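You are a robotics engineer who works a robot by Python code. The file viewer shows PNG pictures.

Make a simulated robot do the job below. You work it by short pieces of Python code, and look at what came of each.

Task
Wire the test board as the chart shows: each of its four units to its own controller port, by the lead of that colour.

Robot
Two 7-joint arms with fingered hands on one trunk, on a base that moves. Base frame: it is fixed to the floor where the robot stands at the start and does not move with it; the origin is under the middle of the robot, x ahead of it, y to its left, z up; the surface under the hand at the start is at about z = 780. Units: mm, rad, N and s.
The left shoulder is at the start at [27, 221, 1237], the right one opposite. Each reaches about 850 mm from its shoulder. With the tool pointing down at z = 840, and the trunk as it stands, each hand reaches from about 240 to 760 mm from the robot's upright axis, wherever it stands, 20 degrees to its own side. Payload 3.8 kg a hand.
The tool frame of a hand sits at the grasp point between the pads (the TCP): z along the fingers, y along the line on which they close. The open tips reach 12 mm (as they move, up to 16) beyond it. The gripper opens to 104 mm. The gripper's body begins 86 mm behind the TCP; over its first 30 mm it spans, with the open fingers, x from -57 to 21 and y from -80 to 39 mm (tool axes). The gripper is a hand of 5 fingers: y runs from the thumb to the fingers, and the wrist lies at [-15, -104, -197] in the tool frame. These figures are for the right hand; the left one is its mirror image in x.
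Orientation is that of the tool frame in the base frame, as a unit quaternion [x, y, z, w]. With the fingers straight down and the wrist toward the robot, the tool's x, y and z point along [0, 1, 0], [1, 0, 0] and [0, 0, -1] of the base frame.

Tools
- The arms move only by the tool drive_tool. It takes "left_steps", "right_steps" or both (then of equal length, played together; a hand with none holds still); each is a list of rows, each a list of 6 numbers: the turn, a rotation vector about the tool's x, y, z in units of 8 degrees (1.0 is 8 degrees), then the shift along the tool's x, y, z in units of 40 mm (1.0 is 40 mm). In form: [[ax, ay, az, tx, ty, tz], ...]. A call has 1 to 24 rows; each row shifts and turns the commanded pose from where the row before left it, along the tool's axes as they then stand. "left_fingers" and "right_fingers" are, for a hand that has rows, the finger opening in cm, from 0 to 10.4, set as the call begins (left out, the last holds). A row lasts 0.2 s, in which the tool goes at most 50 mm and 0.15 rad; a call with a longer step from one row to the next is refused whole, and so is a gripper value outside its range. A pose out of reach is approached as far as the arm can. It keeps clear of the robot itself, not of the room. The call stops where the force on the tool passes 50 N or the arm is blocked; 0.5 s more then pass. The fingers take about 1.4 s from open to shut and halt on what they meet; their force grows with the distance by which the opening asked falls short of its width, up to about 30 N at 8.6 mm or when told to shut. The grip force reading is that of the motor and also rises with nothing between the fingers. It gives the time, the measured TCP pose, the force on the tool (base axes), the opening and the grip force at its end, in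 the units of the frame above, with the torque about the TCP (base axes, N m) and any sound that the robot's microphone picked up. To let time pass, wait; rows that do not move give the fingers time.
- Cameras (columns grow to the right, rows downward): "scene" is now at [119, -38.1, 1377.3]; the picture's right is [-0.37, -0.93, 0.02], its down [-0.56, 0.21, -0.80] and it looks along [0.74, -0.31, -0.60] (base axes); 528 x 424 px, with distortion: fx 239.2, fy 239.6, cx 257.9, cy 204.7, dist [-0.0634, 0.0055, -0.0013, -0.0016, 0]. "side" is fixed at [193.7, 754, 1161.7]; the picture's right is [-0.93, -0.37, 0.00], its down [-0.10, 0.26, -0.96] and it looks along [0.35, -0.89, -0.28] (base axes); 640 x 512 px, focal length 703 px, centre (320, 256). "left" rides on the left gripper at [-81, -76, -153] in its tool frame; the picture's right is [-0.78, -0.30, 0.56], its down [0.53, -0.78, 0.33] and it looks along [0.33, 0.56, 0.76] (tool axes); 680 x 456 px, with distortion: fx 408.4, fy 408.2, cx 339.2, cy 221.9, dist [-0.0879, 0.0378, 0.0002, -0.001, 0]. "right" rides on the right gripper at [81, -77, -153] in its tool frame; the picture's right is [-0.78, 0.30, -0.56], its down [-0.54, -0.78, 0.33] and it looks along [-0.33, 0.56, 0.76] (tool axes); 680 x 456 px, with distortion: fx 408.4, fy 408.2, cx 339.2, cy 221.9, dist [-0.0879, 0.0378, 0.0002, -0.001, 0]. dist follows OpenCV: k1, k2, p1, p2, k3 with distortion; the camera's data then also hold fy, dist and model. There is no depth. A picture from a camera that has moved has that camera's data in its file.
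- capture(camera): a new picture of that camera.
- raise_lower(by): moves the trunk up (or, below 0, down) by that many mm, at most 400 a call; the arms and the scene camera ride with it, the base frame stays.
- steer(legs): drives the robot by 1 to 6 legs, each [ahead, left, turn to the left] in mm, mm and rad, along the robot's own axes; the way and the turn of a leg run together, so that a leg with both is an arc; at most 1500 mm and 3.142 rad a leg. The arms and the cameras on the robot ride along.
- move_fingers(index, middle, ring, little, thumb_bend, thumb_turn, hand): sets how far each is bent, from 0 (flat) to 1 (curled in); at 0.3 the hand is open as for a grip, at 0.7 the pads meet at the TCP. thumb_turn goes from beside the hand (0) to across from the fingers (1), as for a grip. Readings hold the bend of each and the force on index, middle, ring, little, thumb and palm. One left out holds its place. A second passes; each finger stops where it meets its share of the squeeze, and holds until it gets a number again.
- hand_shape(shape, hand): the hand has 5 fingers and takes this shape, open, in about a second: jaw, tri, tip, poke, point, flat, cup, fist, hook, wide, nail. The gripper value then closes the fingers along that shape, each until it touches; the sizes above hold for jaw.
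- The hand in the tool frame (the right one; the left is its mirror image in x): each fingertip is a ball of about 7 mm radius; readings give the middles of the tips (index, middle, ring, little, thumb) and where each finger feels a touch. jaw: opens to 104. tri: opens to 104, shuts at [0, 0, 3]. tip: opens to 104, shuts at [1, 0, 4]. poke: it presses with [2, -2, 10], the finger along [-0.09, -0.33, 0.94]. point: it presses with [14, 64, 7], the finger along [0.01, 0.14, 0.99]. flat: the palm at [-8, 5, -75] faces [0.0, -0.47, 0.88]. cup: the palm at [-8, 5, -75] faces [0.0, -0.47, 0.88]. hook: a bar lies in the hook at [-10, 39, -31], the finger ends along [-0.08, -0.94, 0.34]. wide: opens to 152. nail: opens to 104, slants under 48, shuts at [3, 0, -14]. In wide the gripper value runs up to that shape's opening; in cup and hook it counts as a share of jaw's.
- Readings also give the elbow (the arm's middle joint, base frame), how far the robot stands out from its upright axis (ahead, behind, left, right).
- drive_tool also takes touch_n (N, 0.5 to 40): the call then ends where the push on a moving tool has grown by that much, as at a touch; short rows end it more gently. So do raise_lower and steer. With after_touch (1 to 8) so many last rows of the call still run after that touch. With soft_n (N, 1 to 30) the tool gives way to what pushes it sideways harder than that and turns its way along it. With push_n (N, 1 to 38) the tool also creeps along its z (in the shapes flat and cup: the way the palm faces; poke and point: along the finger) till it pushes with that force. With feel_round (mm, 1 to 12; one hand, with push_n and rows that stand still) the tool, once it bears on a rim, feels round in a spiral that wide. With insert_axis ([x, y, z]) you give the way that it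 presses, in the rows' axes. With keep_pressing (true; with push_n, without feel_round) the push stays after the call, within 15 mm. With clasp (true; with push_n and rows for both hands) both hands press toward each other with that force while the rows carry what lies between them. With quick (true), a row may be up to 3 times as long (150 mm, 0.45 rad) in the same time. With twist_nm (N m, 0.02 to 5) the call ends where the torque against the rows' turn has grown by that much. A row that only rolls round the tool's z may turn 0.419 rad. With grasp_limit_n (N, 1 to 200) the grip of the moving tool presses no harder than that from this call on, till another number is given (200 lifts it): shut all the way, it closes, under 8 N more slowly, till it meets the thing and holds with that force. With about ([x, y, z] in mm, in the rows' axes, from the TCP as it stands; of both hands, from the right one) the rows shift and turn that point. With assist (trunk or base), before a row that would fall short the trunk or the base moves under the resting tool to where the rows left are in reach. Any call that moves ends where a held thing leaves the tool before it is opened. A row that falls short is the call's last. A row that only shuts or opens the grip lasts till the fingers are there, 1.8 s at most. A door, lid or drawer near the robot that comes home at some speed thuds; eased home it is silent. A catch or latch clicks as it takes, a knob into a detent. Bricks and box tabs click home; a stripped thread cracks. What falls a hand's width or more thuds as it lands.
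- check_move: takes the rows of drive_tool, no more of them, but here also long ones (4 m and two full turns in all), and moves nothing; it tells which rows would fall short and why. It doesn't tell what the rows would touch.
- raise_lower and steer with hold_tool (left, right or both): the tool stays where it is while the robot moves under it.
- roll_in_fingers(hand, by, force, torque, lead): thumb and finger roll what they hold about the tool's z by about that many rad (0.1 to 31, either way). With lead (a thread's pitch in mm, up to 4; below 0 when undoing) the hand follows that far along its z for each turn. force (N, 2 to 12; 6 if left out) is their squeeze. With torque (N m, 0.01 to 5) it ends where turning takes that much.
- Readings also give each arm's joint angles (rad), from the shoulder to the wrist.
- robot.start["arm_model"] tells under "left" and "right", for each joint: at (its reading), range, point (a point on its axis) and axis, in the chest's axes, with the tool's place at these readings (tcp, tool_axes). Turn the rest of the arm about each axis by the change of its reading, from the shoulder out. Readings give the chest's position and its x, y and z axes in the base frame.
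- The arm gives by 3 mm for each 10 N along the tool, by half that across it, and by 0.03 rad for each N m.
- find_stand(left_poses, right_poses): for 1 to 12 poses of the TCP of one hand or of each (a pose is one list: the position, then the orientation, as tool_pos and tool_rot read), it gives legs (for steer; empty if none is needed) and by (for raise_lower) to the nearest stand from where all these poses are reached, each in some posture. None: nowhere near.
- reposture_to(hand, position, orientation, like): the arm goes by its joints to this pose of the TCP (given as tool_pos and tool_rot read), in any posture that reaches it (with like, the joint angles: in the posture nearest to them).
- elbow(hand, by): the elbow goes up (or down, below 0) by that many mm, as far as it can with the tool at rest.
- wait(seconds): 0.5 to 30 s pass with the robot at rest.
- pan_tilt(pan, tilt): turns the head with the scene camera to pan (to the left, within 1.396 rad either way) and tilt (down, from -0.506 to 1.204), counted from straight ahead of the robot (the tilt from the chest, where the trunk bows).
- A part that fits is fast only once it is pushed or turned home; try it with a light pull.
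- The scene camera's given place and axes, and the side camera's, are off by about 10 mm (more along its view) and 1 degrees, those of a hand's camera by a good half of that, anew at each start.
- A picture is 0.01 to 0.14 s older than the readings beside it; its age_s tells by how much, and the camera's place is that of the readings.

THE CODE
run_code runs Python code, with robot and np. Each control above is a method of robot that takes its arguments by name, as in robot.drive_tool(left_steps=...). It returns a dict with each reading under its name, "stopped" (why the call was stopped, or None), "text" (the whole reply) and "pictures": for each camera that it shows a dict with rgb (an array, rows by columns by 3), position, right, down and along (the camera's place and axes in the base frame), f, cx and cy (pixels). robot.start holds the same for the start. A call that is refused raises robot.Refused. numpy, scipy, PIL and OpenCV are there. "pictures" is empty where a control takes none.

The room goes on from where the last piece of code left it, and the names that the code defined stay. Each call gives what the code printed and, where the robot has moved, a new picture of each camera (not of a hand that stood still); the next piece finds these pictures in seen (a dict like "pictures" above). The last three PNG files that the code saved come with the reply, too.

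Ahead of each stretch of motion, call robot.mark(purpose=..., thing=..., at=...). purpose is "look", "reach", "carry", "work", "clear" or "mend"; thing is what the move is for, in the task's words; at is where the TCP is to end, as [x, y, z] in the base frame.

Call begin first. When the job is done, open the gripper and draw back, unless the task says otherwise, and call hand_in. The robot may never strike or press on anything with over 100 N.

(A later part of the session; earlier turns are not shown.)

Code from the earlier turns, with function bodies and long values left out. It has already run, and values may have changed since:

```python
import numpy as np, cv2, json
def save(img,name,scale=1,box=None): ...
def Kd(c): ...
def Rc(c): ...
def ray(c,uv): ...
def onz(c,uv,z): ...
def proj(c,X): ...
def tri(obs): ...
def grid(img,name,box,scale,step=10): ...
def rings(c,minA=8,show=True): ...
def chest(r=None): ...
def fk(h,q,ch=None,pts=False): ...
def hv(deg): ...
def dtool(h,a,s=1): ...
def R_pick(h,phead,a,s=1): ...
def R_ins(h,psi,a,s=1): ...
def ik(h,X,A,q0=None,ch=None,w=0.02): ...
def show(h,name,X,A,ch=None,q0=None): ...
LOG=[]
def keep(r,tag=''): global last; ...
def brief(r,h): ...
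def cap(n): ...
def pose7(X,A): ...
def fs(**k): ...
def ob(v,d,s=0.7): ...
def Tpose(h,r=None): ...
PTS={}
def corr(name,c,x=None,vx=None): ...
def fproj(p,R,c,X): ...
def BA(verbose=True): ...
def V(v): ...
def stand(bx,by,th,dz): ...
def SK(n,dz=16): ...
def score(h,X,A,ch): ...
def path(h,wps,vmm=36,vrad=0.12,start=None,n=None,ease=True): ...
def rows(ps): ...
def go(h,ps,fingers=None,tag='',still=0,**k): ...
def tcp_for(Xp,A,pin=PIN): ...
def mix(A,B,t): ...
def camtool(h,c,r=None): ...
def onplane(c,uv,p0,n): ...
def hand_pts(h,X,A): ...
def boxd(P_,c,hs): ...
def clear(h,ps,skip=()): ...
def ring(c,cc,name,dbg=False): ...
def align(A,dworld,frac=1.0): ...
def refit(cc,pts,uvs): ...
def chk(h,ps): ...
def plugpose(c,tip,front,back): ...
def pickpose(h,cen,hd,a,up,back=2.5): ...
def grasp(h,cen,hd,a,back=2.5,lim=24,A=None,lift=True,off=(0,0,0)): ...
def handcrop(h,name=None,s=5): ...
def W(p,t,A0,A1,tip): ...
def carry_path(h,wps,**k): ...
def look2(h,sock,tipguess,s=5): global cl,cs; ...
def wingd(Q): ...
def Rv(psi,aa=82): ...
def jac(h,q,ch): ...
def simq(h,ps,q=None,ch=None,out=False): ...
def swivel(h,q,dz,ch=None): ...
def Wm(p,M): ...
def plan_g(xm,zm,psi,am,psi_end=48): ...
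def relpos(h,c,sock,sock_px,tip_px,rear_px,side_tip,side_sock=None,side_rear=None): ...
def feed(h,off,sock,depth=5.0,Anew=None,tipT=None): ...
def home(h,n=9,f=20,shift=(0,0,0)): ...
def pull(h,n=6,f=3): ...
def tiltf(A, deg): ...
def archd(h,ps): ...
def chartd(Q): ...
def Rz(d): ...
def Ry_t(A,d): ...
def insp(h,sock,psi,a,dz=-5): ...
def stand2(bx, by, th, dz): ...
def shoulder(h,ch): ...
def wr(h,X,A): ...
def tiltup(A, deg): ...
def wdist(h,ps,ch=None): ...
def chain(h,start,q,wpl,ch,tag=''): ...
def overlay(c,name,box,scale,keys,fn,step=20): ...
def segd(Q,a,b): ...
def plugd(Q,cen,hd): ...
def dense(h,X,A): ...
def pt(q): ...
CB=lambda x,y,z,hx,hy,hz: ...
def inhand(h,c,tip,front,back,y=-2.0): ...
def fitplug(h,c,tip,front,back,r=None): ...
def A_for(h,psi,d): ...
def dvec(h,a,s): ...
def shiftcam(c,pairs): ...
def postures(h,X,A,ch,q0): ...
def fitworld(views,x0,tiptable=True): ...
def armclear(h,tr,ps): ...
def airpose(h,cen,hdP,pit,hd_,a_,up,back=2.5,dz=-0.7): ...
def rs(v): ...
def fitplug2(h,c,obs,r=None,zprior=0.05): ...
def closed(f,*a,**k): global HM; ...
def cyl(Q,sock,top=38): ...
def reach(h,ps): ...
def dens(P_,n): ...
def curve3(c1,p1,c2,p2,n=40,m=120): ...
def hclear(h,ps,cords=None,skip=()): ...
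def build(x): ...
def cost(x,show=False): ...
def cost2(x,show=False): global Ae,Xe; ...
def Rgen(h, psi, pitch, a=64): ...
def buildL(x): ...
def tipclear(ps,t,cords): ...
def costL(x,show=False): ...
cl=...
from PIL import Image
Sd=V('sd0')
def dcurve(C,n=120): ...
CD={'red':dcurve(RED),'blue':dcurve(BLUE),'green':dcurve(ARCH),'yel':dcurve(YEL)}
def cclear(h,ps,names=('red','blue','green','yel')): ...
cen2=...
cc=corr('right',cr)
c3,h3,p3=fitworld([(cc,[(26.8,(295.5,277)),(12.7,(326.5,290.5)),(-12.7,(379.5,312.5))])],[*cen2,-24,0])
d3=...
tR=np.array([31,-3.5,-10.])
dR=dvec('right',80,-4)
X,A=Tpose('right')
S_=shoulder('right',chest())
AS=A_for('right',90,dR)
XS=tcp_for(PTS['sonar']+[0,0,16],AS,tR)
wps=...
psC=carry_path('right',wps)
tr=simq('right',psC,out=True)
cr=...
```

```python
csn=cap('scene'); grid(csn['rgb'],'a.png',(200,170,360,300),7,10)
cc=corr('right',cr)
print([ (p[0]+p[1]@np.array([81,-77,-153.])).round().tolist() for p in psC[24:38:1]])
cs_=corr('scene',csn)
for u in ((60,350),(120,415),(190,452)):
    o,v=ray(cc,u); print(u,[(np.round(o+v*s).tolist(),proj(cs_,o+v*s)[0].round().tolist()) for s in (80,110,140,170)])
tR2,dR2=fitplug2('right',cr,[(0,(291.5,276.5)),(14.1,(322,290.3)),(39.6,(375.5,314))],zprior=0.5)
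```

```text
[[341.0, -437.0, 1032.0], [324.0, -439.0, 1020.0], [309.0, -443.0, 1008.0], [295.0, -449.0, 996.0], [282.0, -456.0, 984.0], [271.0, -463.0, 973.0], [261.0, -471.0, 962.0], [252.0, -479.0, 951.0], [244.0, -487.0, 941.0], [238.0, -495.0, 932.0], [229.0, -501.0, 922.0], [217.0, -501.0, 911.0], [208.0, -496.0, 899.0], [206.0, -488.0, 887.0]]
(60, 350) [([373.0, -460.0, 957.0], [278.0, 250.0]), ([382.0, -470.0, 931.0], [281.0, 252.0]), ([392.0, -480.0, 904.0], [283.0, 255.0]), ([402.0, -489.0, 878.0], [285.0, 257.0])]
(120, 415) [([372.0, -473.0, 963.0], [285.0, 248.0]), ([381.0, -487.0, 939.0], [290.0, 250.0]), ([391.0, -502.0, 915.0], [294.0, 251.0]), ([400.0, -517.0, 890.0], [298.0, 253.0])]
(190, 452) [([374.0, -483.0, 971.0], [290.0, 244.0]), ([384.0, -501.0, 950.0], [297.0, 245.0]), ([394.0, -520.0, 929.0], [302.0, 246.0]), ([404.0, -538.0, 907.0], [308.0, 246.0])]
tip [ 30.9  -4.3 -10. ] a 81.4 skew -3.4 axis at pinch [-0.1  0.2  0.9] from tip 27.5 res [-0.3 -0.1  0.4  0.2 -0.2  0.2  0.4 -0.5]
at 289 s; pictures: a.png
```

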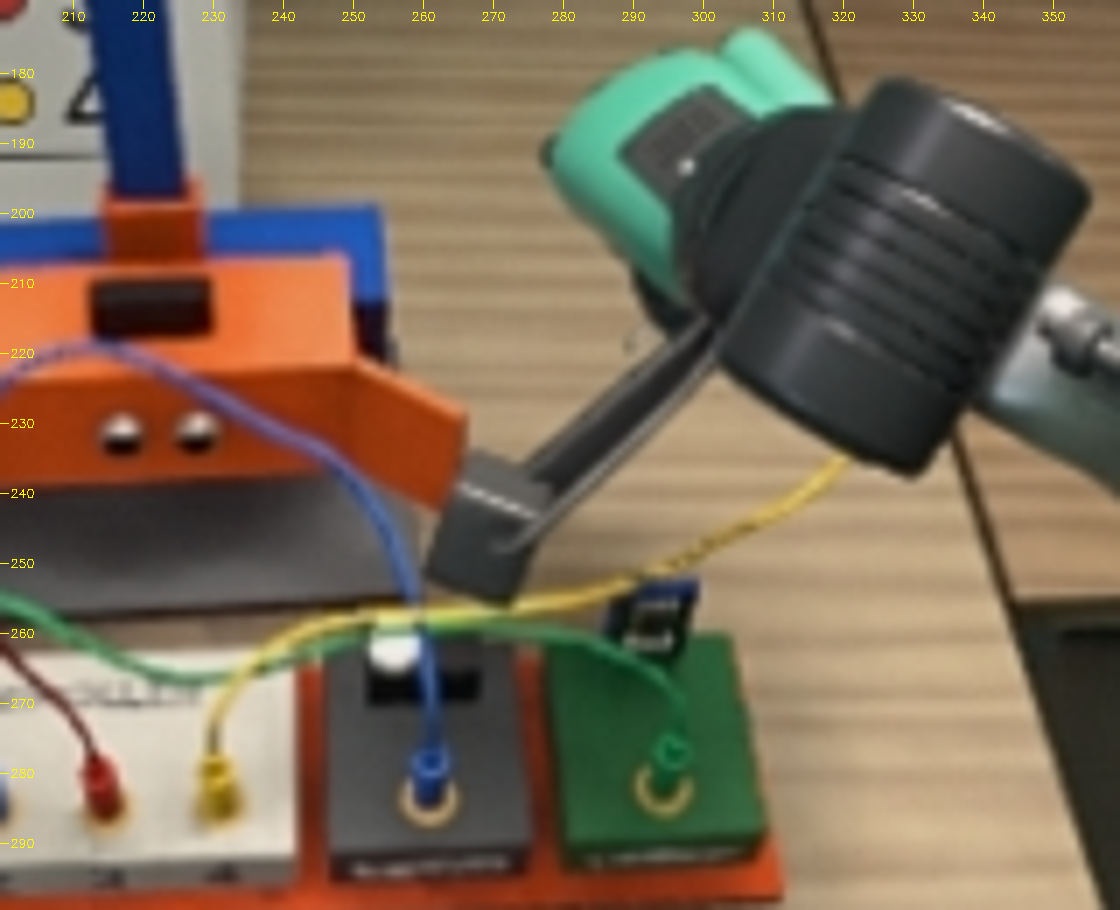

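```python
ims=np.mean([cap('scene')['rgb'].astype(float) for _ in range(8)],axis=0)
grid(ims,'a.png',(240,238,280,284),22,5)
im2=np.mean([cap('side')['rgb'].astype(float) for _ in range(8)],axis=0)
grid(np.clip((im2/255.)**0.75*255,0,255),'b.png',(415,165,510,290),9,10)
for y in range(253,263): print(y,[tuple(ims[y,x].round().astype(int).tolist()) for x in range(257,264)])
Image.fromarray(np.clip((cr['rgb'][:,:340]/255.)**0.7*255,0,255).astype(np.uint8)).resize((680,912)).save('c.png')
```

```text
253 [(68, 83, 120), (84, 102, 142), (92, 100, 123), (89, 86, 88), (90, 81, 72), (71, 63, 52), (57, 52, 42)]
254 [(58, 66, 93), (79, 93, 129), (88, 96, 120), (91, 86, 88), (109, 96, 82), (109, 94, 75), (98, 85, 66)]
255 [(46, 42, 46), (71, 76, 93), (82, 85, 97), (88, 80, 71), (113, 96, 69), (119, 100, 64), (119, 101, 64)]
256 [(101, 87, 51), (112, 103, 82), (124, 116, 96), (122, 108, 74), (142, 124, 70), (148, 130, 66), (151, 133, 66)]
257 [(199, 183, 112), (196, 182, 124), (191, 180, 127), (181, 171, 109), (197, 189, 110), (204, 198, 107), (205, 199, 105)]
258 [(218, 216, 141), (206, 204, 138), (172, 172, 114), (161, 168, 106), (177, 193, 115), (174, 195, 105), (169, 189, 95)]
259 [(164, 182, 128), (148, 165, 121), (91, 110, 77), (78, 105, 72), (104, 142, 94), (103, 146, 83), (99, 140, 72)]
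260 [(142, 165, 134), (137, 160, 140), (105, 130, 126), (56, 88, 90), (58, 98, 87), (51, 92, 65), (47, 84, 50)]
261 [(218, 230, 215), (214, 229, 223), (179, 198, 210), (78, 103, 127), (45, 73, 90), (35, 59, 59), (36, 54, 44)]
262 [(235, 236, 229), (229, 234, 236), (191, 203, 222), (85, 105, 140), (55, 75, 107), (41, 53, 68), (46, 50, 51)]
at 289 s; pictures: a.png, b.png, c.png
```

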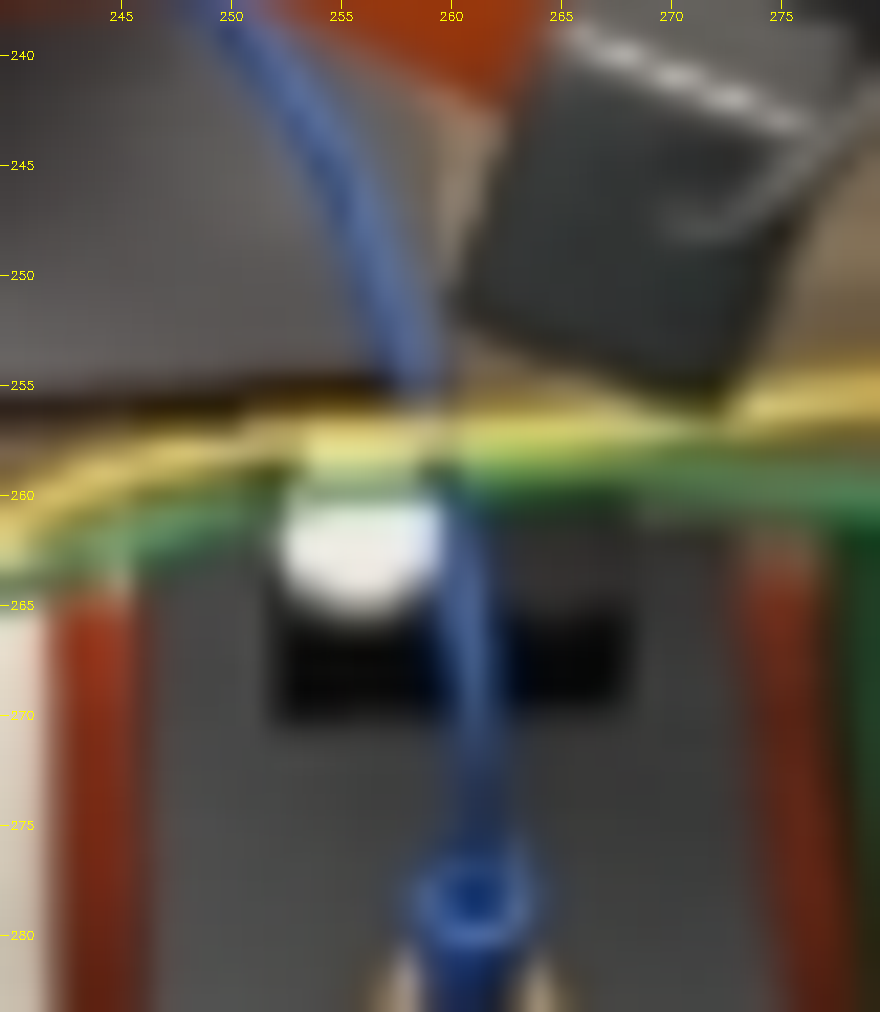

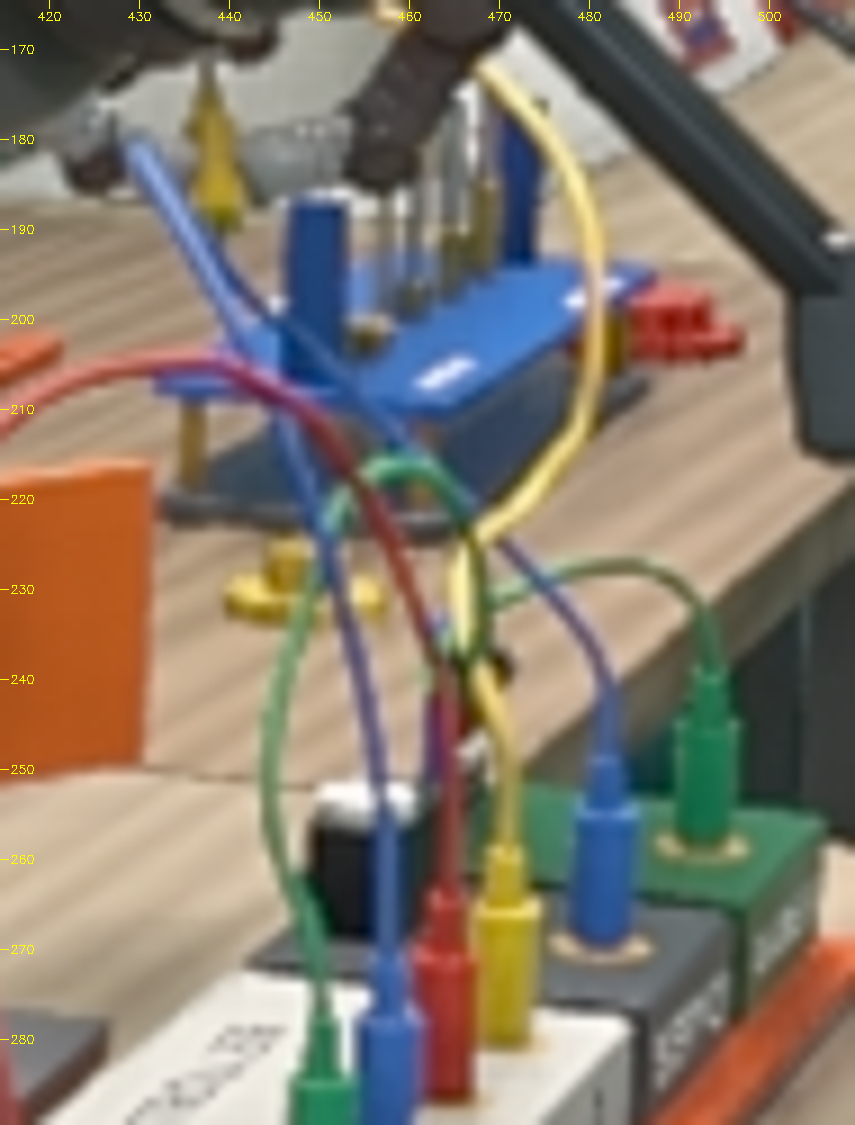

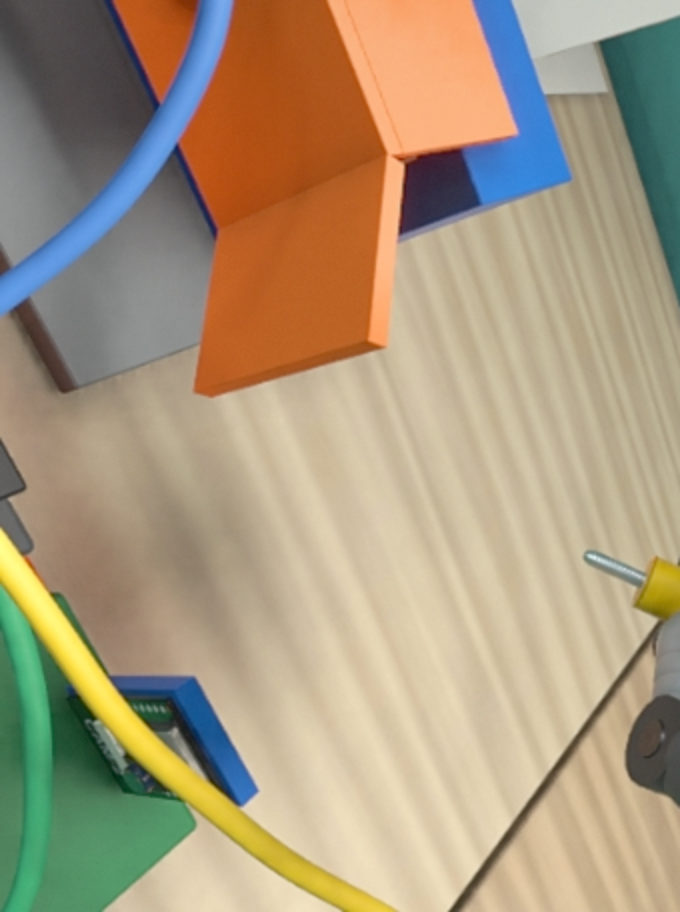

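```python
r=go('right',psC[24:],None,'carry yellowF')
print(r['right_finger forces'],r['right_joint angles'],r['right_touch'],r['right_elbow'])
X,A=Tpose('right'); look2('right','sonar',X+A@tR)
```

```text
carry yellowF t 293.5 stopped: None | pos [ 411.4 -176.6  863.9] err [ 1.  -1.1 -0.3] rot err deg 0.28 F [-0.3, 0.5, -0.2] w 5.2 grip 9.8
["right joints allow a turn about the tool's z of: [1.047, -1.745]", 'stops so far: 3']
[8.8, 0.1, 0.0, 0.1, 9.2, 0.0] [0.297, 0.143, -1.265, 1.559, -1.232, -0.576, 0.148] [[3.8, 3.3, -10.9], None, None, None, [4.1, -8.3, -12.3]] [104.9, -587.6, 957.7]
hand px: tip guess [292.4 275.4] socket [257.5 256.6] | side px: tip [434.9 304.3] socket [435.  315.1]
at 294 s; pictures: scene, right, side, a.png, b.png
```

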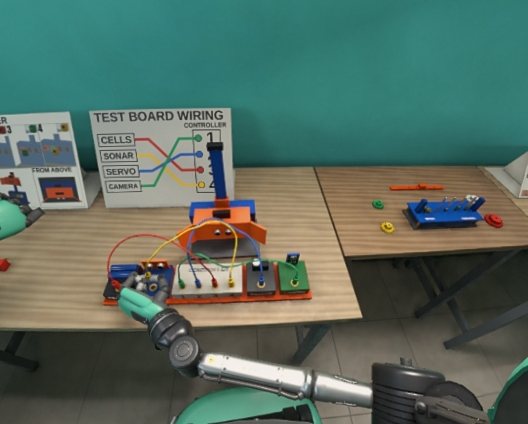

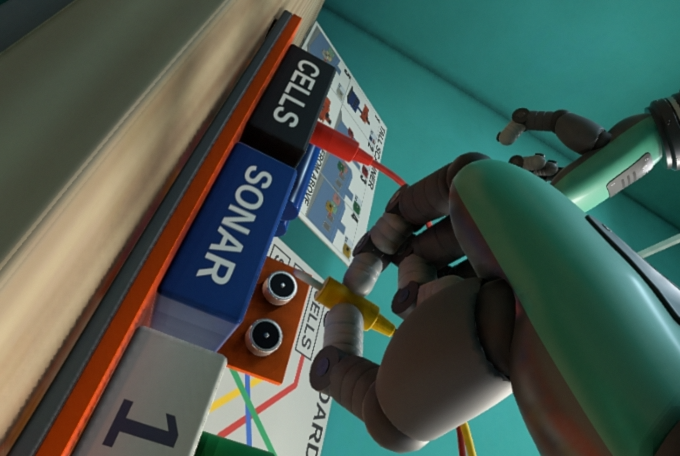

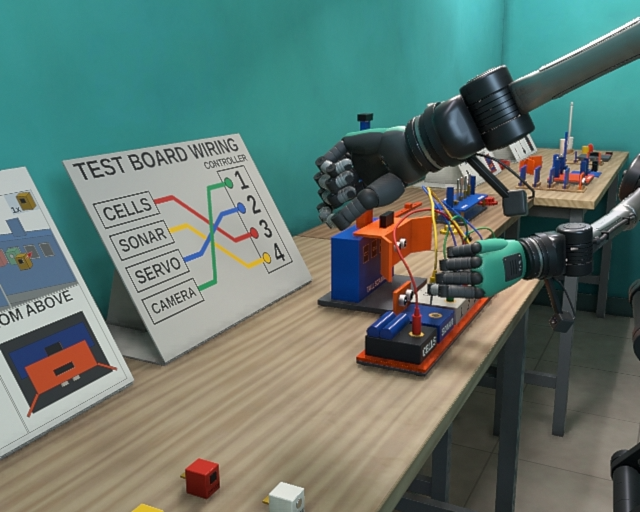

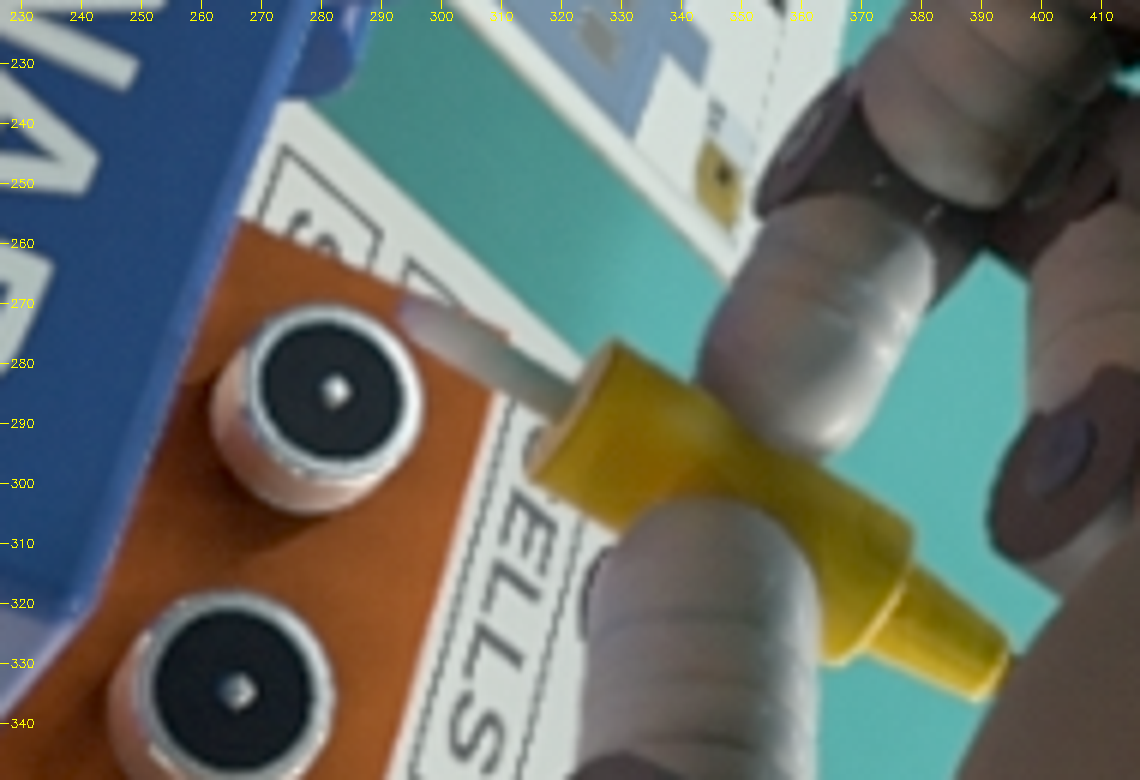

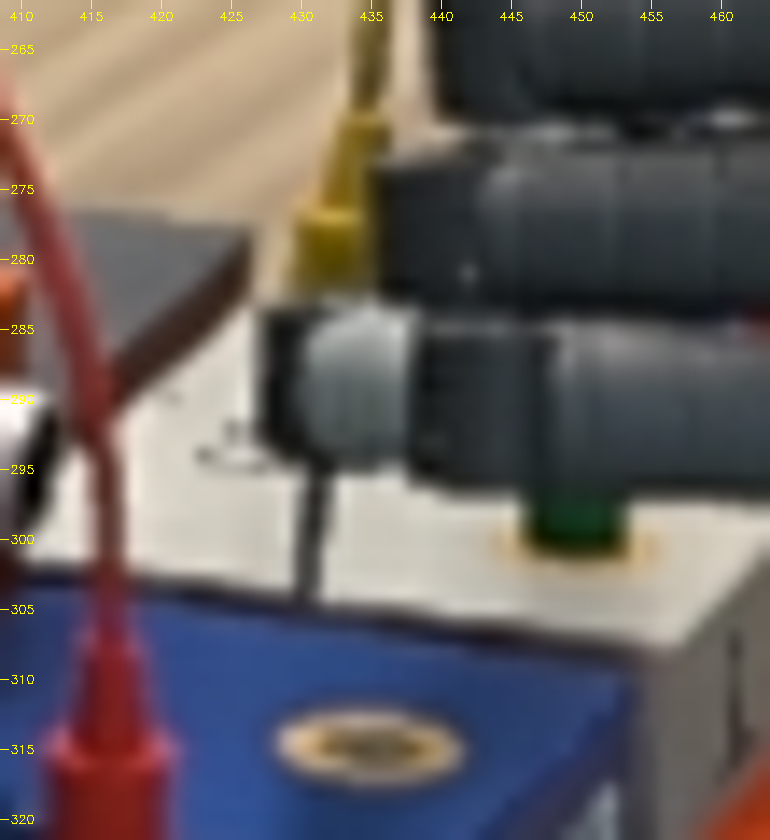

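```python
im=np.clip((cl['rgb']/255.)**0.65*255,0,255)
grid(im,'a.png',(295,105,395,185),10)
grid(im,'b.png',(180,400,300,456),9)
im2=np.mean([cap('side')['rgb'].astype(float) for _ in range(6)],axis=0)
grid(np.clip((im2/255.)**0.75*255,0,255),'c.png',(418,255,452,322),16,5)
cc=corr('right',cl)
for s in ['cells','p1']: print(s,[proj(cc,PTS[s]+[0,0,z])[0] for z in (0,25.6,36.2)])
for y in (296,298,300,302,303): 
    g=im2[y,426:437].mean(1); w=np.clip(g.max()-g-15,0,None); print(y,g.round(),(w*np.arange(426,437)).sum()/w.sum())
```

```text
cells [array([308.3, 127.2]), array([352.1, 150. ]), array([369.5, 159.2])]
p1 [array([184.1, 450.1]), array([264.1, 473.6]), array([295.1, 482.3])]
296 [200. 200. 207. 207. 152.  57.  95. 200. 195. 191. 211.] 431.2757628094416
298 [198. 196. 199. 203. 114.  48. 120. 203. 200. 198. 199.] 430.97928585519816
300 [195. 191. 197. 203.  89.  60. 159. 200. 199. 197. 197.] 430.7265811780048
302 [197. 195. 199. 187.  80.  80. 193. 201. 198. 197. 198.] 430.4994761655317
303 [159. 178. 192. 179.  78.  85. 196. 205. 206. 205. 205.] 429.7386455798865
at 294 s; pictures: a.png, b.png, c.png
```

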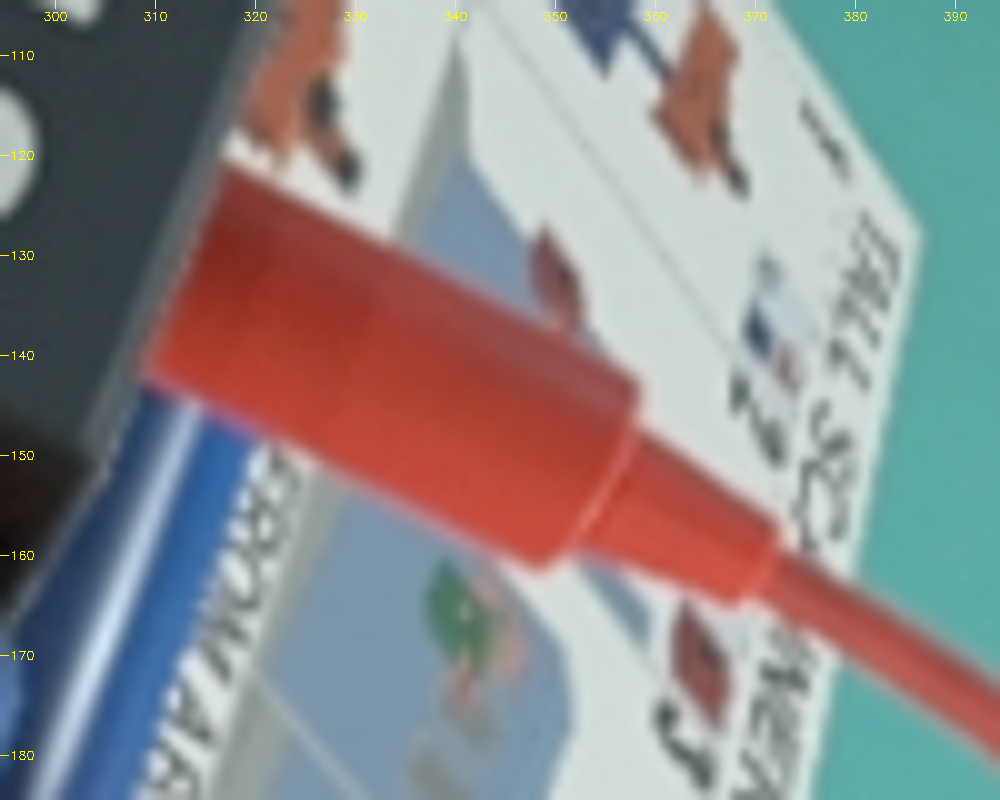

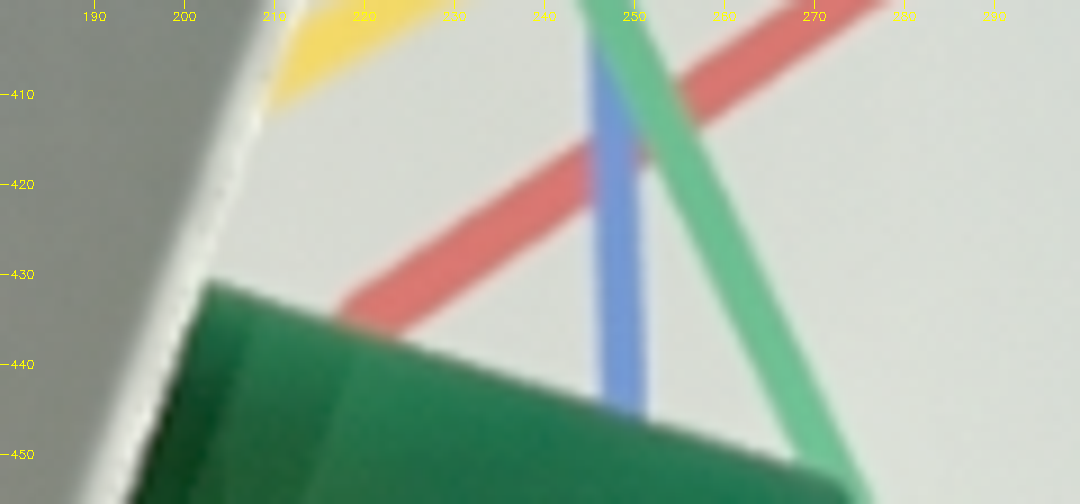

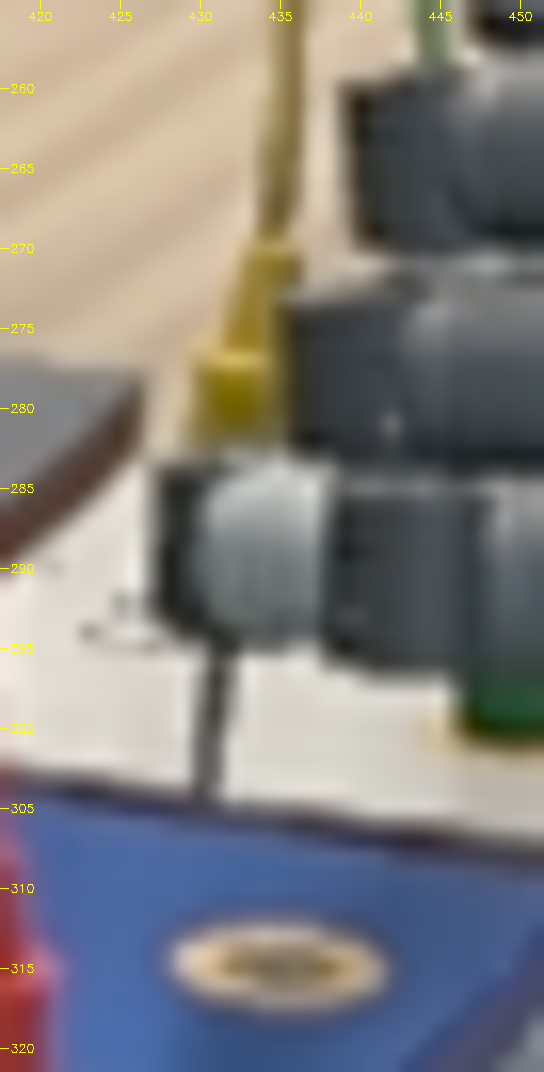

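```python
d_,sh=shiftcam(cc,[(PTS['cells']+[0,0,25.6],(353.5,152.2)),(PTS['cells']+[0,0,36.2],(370.3,161)),(PTS['cells']+[0,0,2.3],(312.8,131.2)),(PTS['p1']+[0,0,25.6],(266.5,472.5))])
ds=proj(Sd,PTS['sonar'])[0]-np.array([434.9,314.8]); print('ds',ds)
tp,e=tri([(d_,(293,270.5)),(Sd,np.array([430.2,304.8])+ds)]); print('tip',tp-PTS['sonar'],e)
fr,e=tri([(d_,(321.5,287.7)),(Sd,np.array([431.4,295])+ds)]); print('front',fr-PTS['sonar'],e)
re_,e=tri([(d_,(371.5,318.5)),(Sd,np.array([433.7,276.7])+ds)]); print('rear',re_-PTS['sonar'],e)
rl_,e=tri([(d_,(392,331.5)),(Sd,np.array([434.6,269.8])+ds)]); print('relief',rl_-PTS['sonar'],e)
ax=(tp-rl_)/np.linalg.norm(tp-rl_); print('axis',ax.round(3).tolist(),np.linalg.norm(tp-re_))
X,A=Tpose('right'); tT=A.T@(tp-X-sh); dT=A.T@ax; print('tip in tool',tT,'a',np.degrees(np.arctan2(dT[0],dT[2])),'skew',np.degrees(np.arcsin(dT[1])))
An=align(A,ax,1.0); Xn=PTS['sonar']-sh-An@tT
pp=[(Xn+[0,0,3],An),(Xn-[0,0,17],An)]
print(An[:,2],An[:,1],Xn,[wr('right',*p).round() for p in pp]); closed(clear,'right',pp); closed(cclear,'right',pp,('red','blue','green'))
```

```text
shift [-1.4 -0.4 -1.1] res [-0.6 -0.3 -0.2 -0.1  0.7  0.1  0.1  0.1]
ds [0.1 0.3]
tip [ 6.4  3.7 15.6] [0.1, 0.1]
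front [ 5.7  1.3 29.5] [0.1, 0.1]
rear [ 4.5 -3.5 54.9] [0.2, 0.2]
relief [ 3.8 -5.6 64.9] [0.3, 0.3]
axis [0.051, 0.186, -0.981] 40.0206852349839
tip in tool [29.3  1.8 -3.3] a 76.84801573704277 skew 6.590096778912756
[ 1.  -0.  -0.2] [-0.   1.  -0.1] [ 406.4 -175.1  848.1] [array([ 218., -272.,  922.]), array([ 218., -272.,  902.])]
{'board': (0, 1, 1), 'grP1': (20, 1, 6)}
cords {'red': (38, 0, 2), 'blue': (55, 0, 6), 'green': (25, 0, 28)}
at 294 s; pictures: none, as the robot has not moved
```

```python
An=align(A,np.array([0.051,0.135,-0.99]),1.0); print('residual axis',(An@dT).round(3).tolist())
Xn=PTS['sonar']-sh-An@tT; pp=[(Xn+[0,0,3],An),(Xn-[0,0,15],An)]; closed(clear,'right',pp)
off=tp-PTS['sonar']
T0=X+A@tT; cx=np.array([-off[0],-off[1],0]); H=off[2]
ps=[(X,A)]+[(T0+cx*k+[0,0,-z]-M@tT,M) for k,z,M in ((0.55,4,mix(A,An,0.5)),(1,8.5,An),(1,H-3.5,An),(1,H,An),(1,H+2.5,An),(1,H+5,An))]
robot.mark(purpose='work',thing='yellow lead plug into the SONAR socket',at=[float(v) for v in Xn-[0,0,14]])
r=go('right',ps,None,'feed',touch_n=5)
X2,A2=Tpose('right'); print('tip now',X2+A2@tT+sh-PTS['sonar'],r['right_finger forces'])
look2('right','sonar',X2+A2@tT)
```

```text
residual axis [-0.0, 0.052, -0.999]
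{'board': (4, 1, 1), 'grP1': (19, 0, 5)}
feed t 295.0 stopped: None | pos [ 407.  -174.5  844.9] err [0.6 2.1 1.8] rot err deg 0.36 F [-0.1, 0.3, 2.0] w 5.2 grip 12.0
["right joints allow a turn about the tool's z of: [1.222, -1.571]", 'stops so far: 3']
tip now [ 0.7  2.1 -3.3] [7.6, 0.1, 0.0, 0.1, 7.5, 0.0]
hand px: tip guess [297.4 267.4] socket [301. 273.] | side px: tip [433.1 316.9] socket [435.  315.1]
at 295 s; pictures: scene, right, side, a.png, b.png
```

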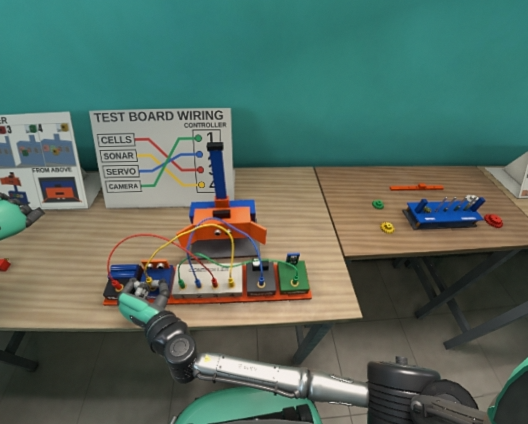

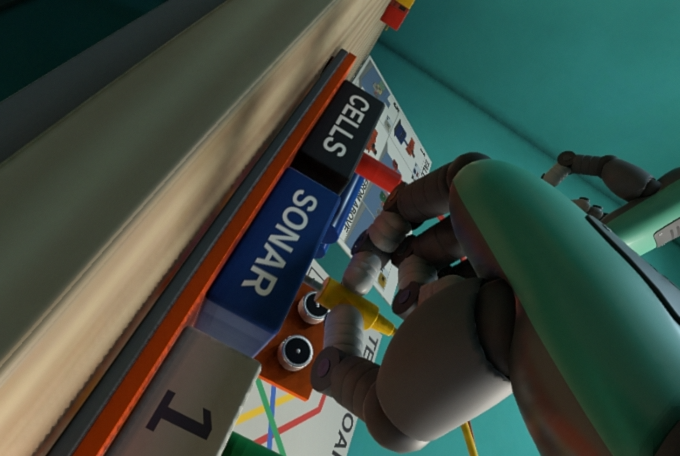

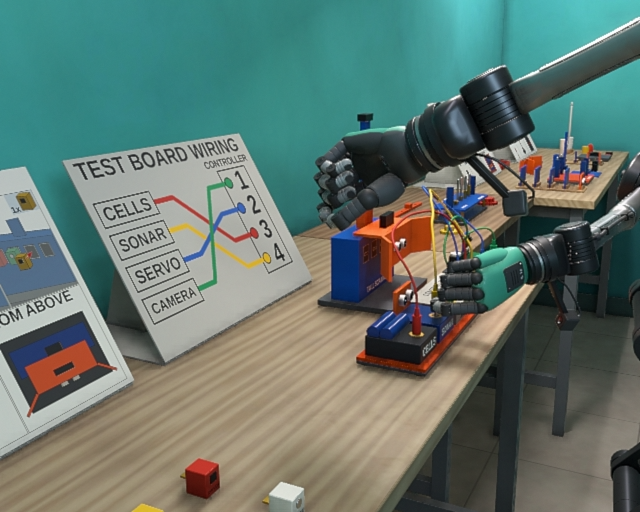

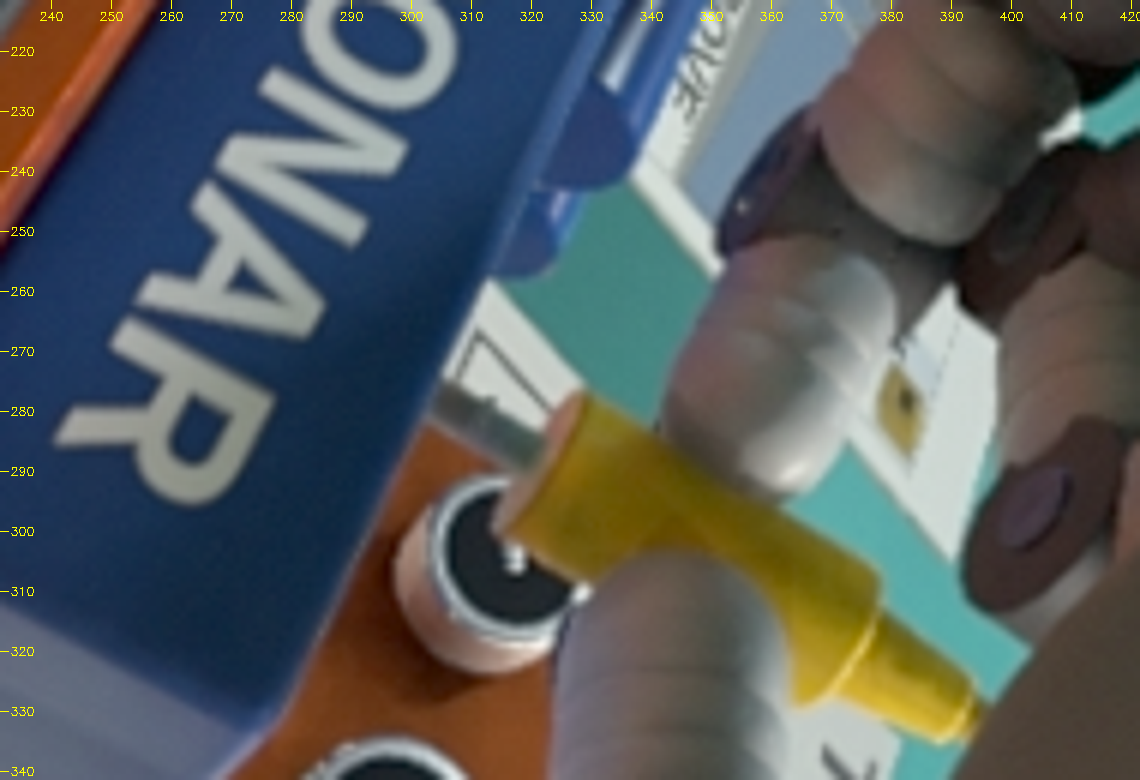

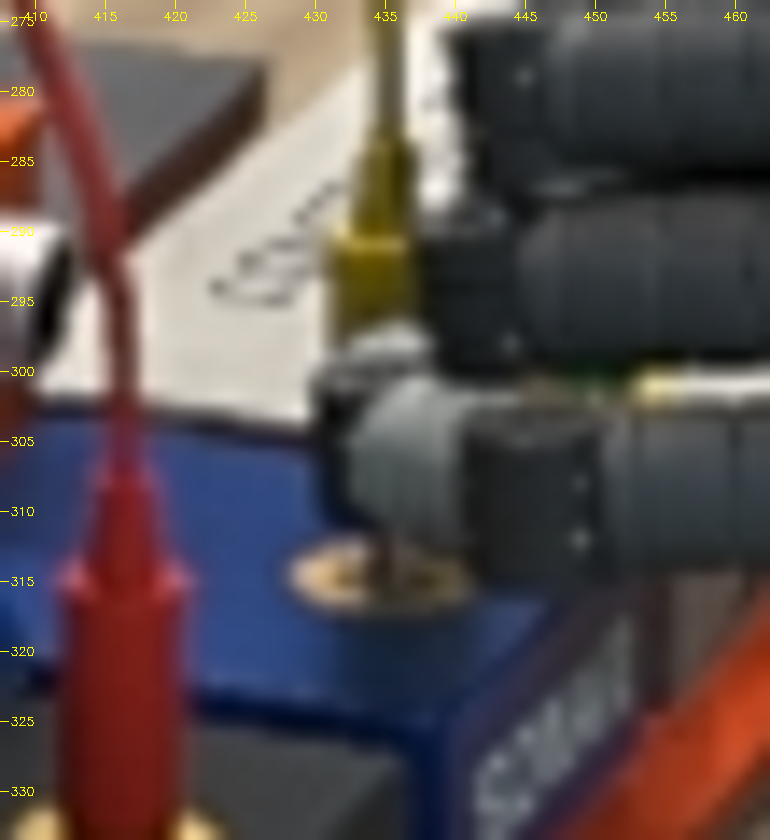

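```python
im=np.clip((cl['rgb']/255.)**0.65*255,0,255)
grid(im,'a.png',(340,135,430,215),10)
grid(im,'b.png',(210,405,300,456),10)
cc=corr('right',cl); d2=dict(cc); d2['position']=cc['position']+sh
for s in ['cells','p1']: print(s,[proj(d2,PTS[s]+[0,0,z])[0] for z in (4,25.6,36.2)])
fr,e=tri([(d2,(321.5,288.5)),(Sd,np.array([434.8,308.5])+ds)]); print('front',fr-PTS['sonar'],e)
re_,e=tri([(d2,(371.5,317.8)),(Sd,np.array([434.9,290.3])+ds)]); print('rear',re_-PTS['sonar'],e)
ax=(fr-re_)/np.linalg.norm(fr-re_); print(ax.round(3).tolist(), fr+ax*14.1-PTS['sonar'])
```

```text
cells [array([364.4, 162.6]), array([397.5, 182.8]), array([413.4, 192.6])]
p1 [array([233.2, 449.3]), array([291.6, 476.9]), array([319.3, 489.7])]
front [ 0.6 -0.9  9.5] [0.4, 0.4]
rear [ 1.6 -1.4 35.8] [0.2, 0.2]
[-0.037, 0.017, -0.999] [ 0.1 -0.7 -4.5]
at 295 s; pictures: a.png, b.png
```

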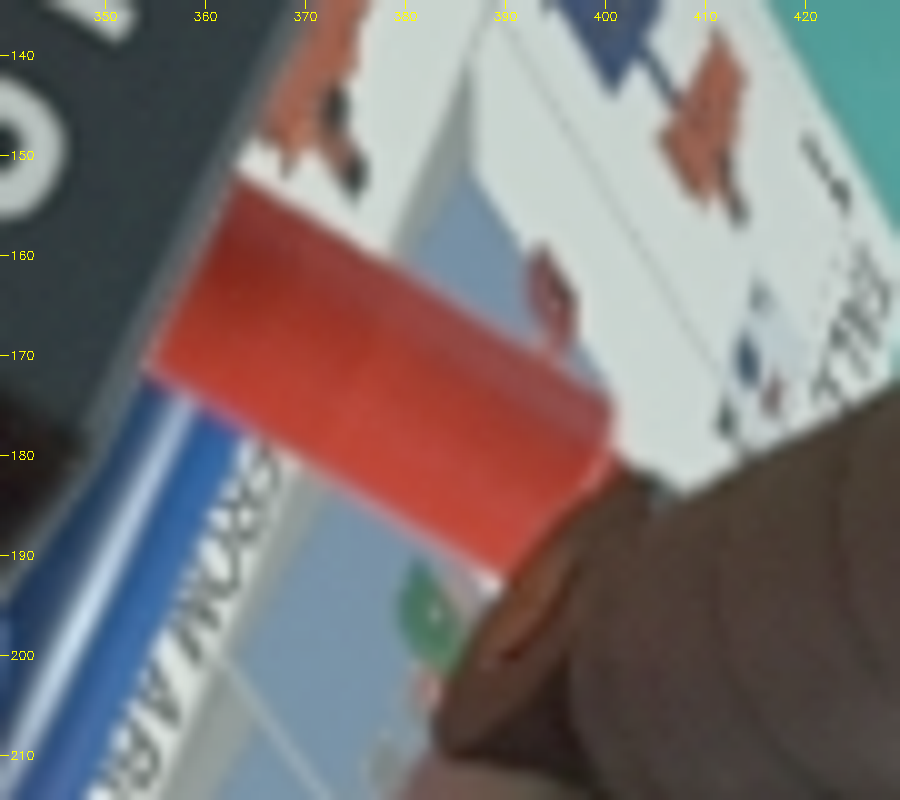

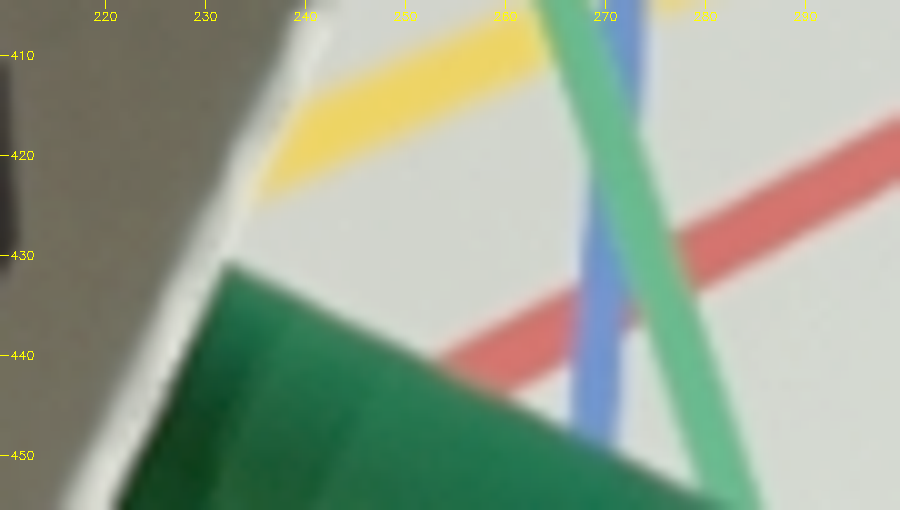

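```python
r=home('right',n=10,f=20,shift=(-0.4,0,0)); print(r['right_touch'])
X,A=Tpose('right'); look2('right','sonar',X+A@tT+[0,0,14])
```

```text
home t 297.3 None F [0.0, -2.9, 17.4] [20.1, 0.0, 0.0, 0.1, 23.5, 0.1] moved [ -0.6  -0.3 -16.9] ['heard: snap']
[[3.5, 3.4, -9.9], None, None, None, [0.2, -7.3, -12.8]]
hand px: tip guess [319.3 286.2] socket [329.  295.5] | side px: tip [433.4 318.9] socket [435.  315.1]
at 297 s; pictures: scene, right, side, a.png, b.png
```

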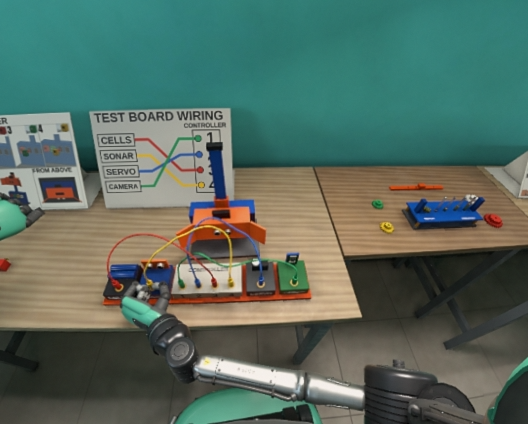

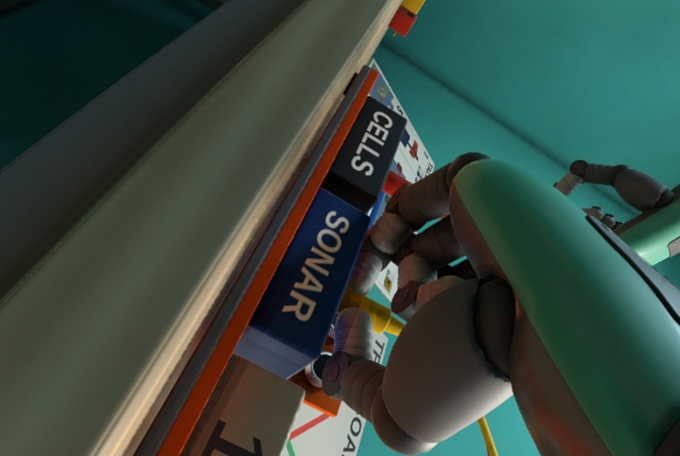

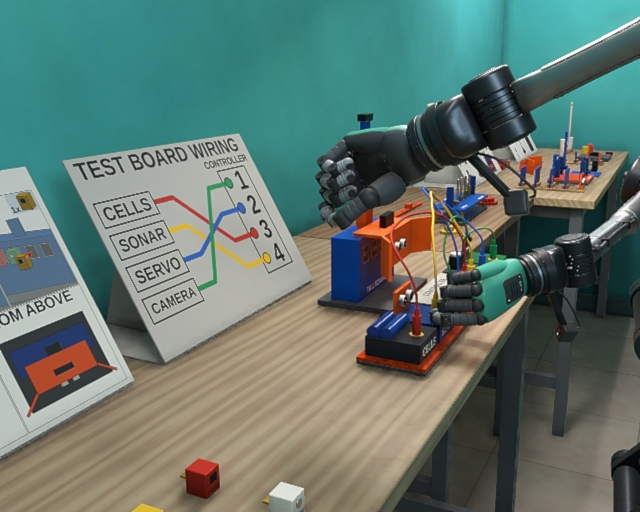

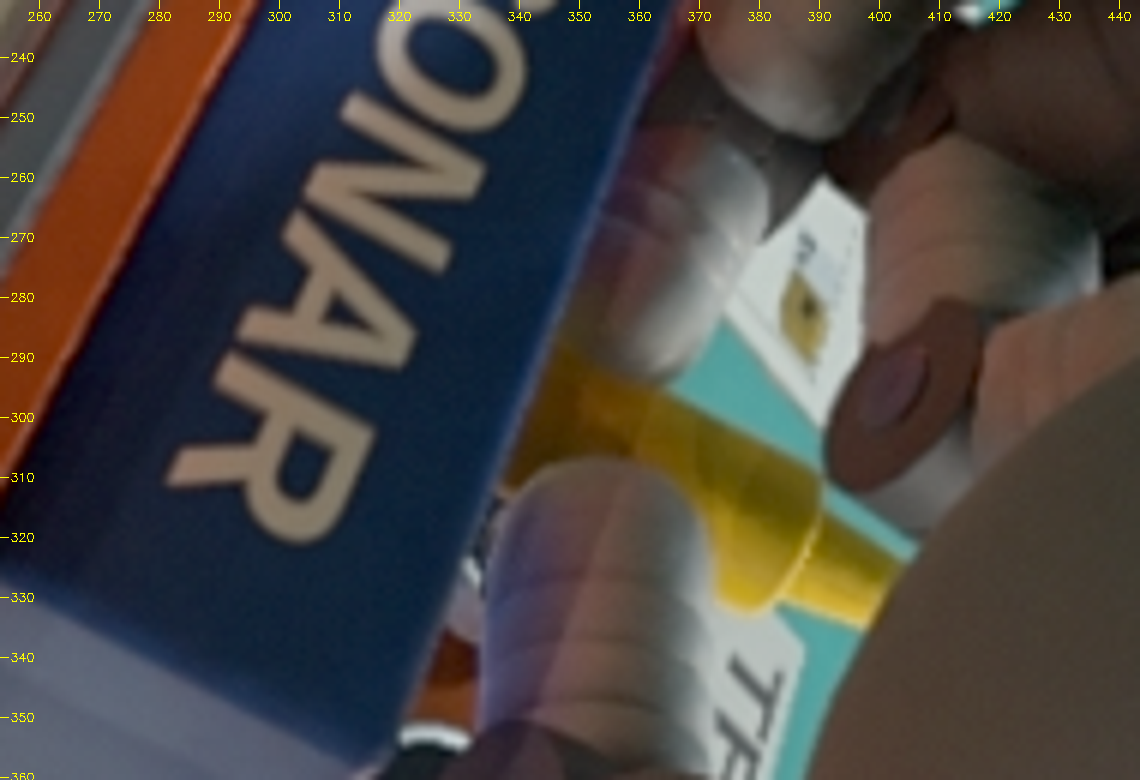

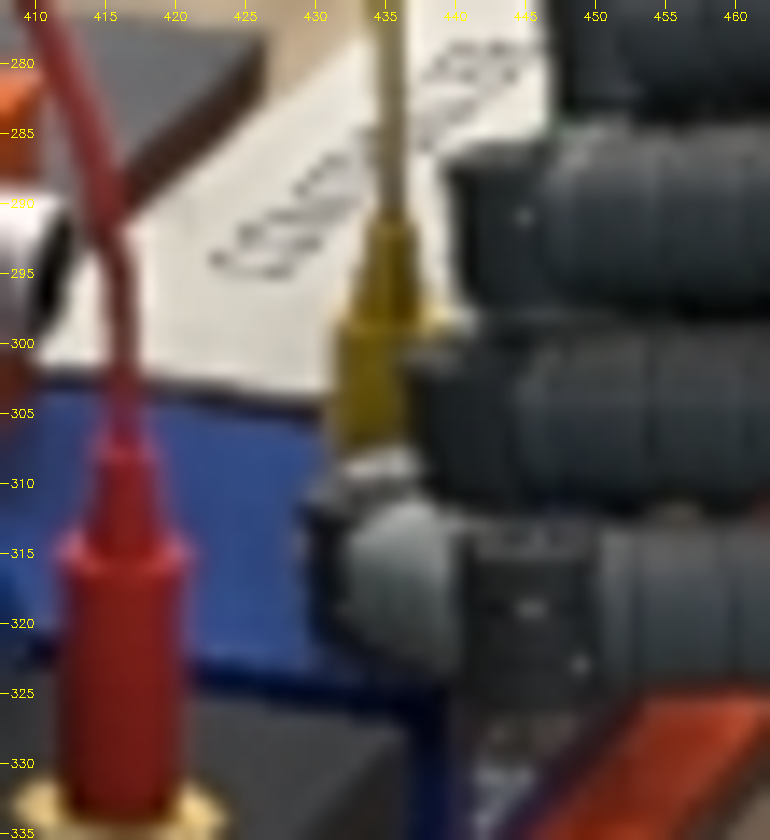

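```python
print('expected top px',proj(Sd,PTS['sonar']+[0,0,25.6])[0]-ds, 'cells',proj(Sd,PTS['cells']+[0,0,25.6])[0]-ds)
r=pull('right',n=6,f=2.5)
X,A=Tpose('right'); look2('right','sonar',X+A@tT+[0,0,14])
```

```text
expected top px [435.5 297.7] cells [416.5 315.3]
pull t 298.8 None F [-1.1, 0.4, -5.2] [19.5, 0.0, 0.0, 0.0, 19.1, 0.1] moved [1.5 0.3 4. ] []
hand px: tip guess [320.9 284.8] socket [323.3 288.8] | side px: tip [432.5 316.1] socket [435.  315.1]
at 299 s; pictures: scene, right, side, a.png, b.png
```

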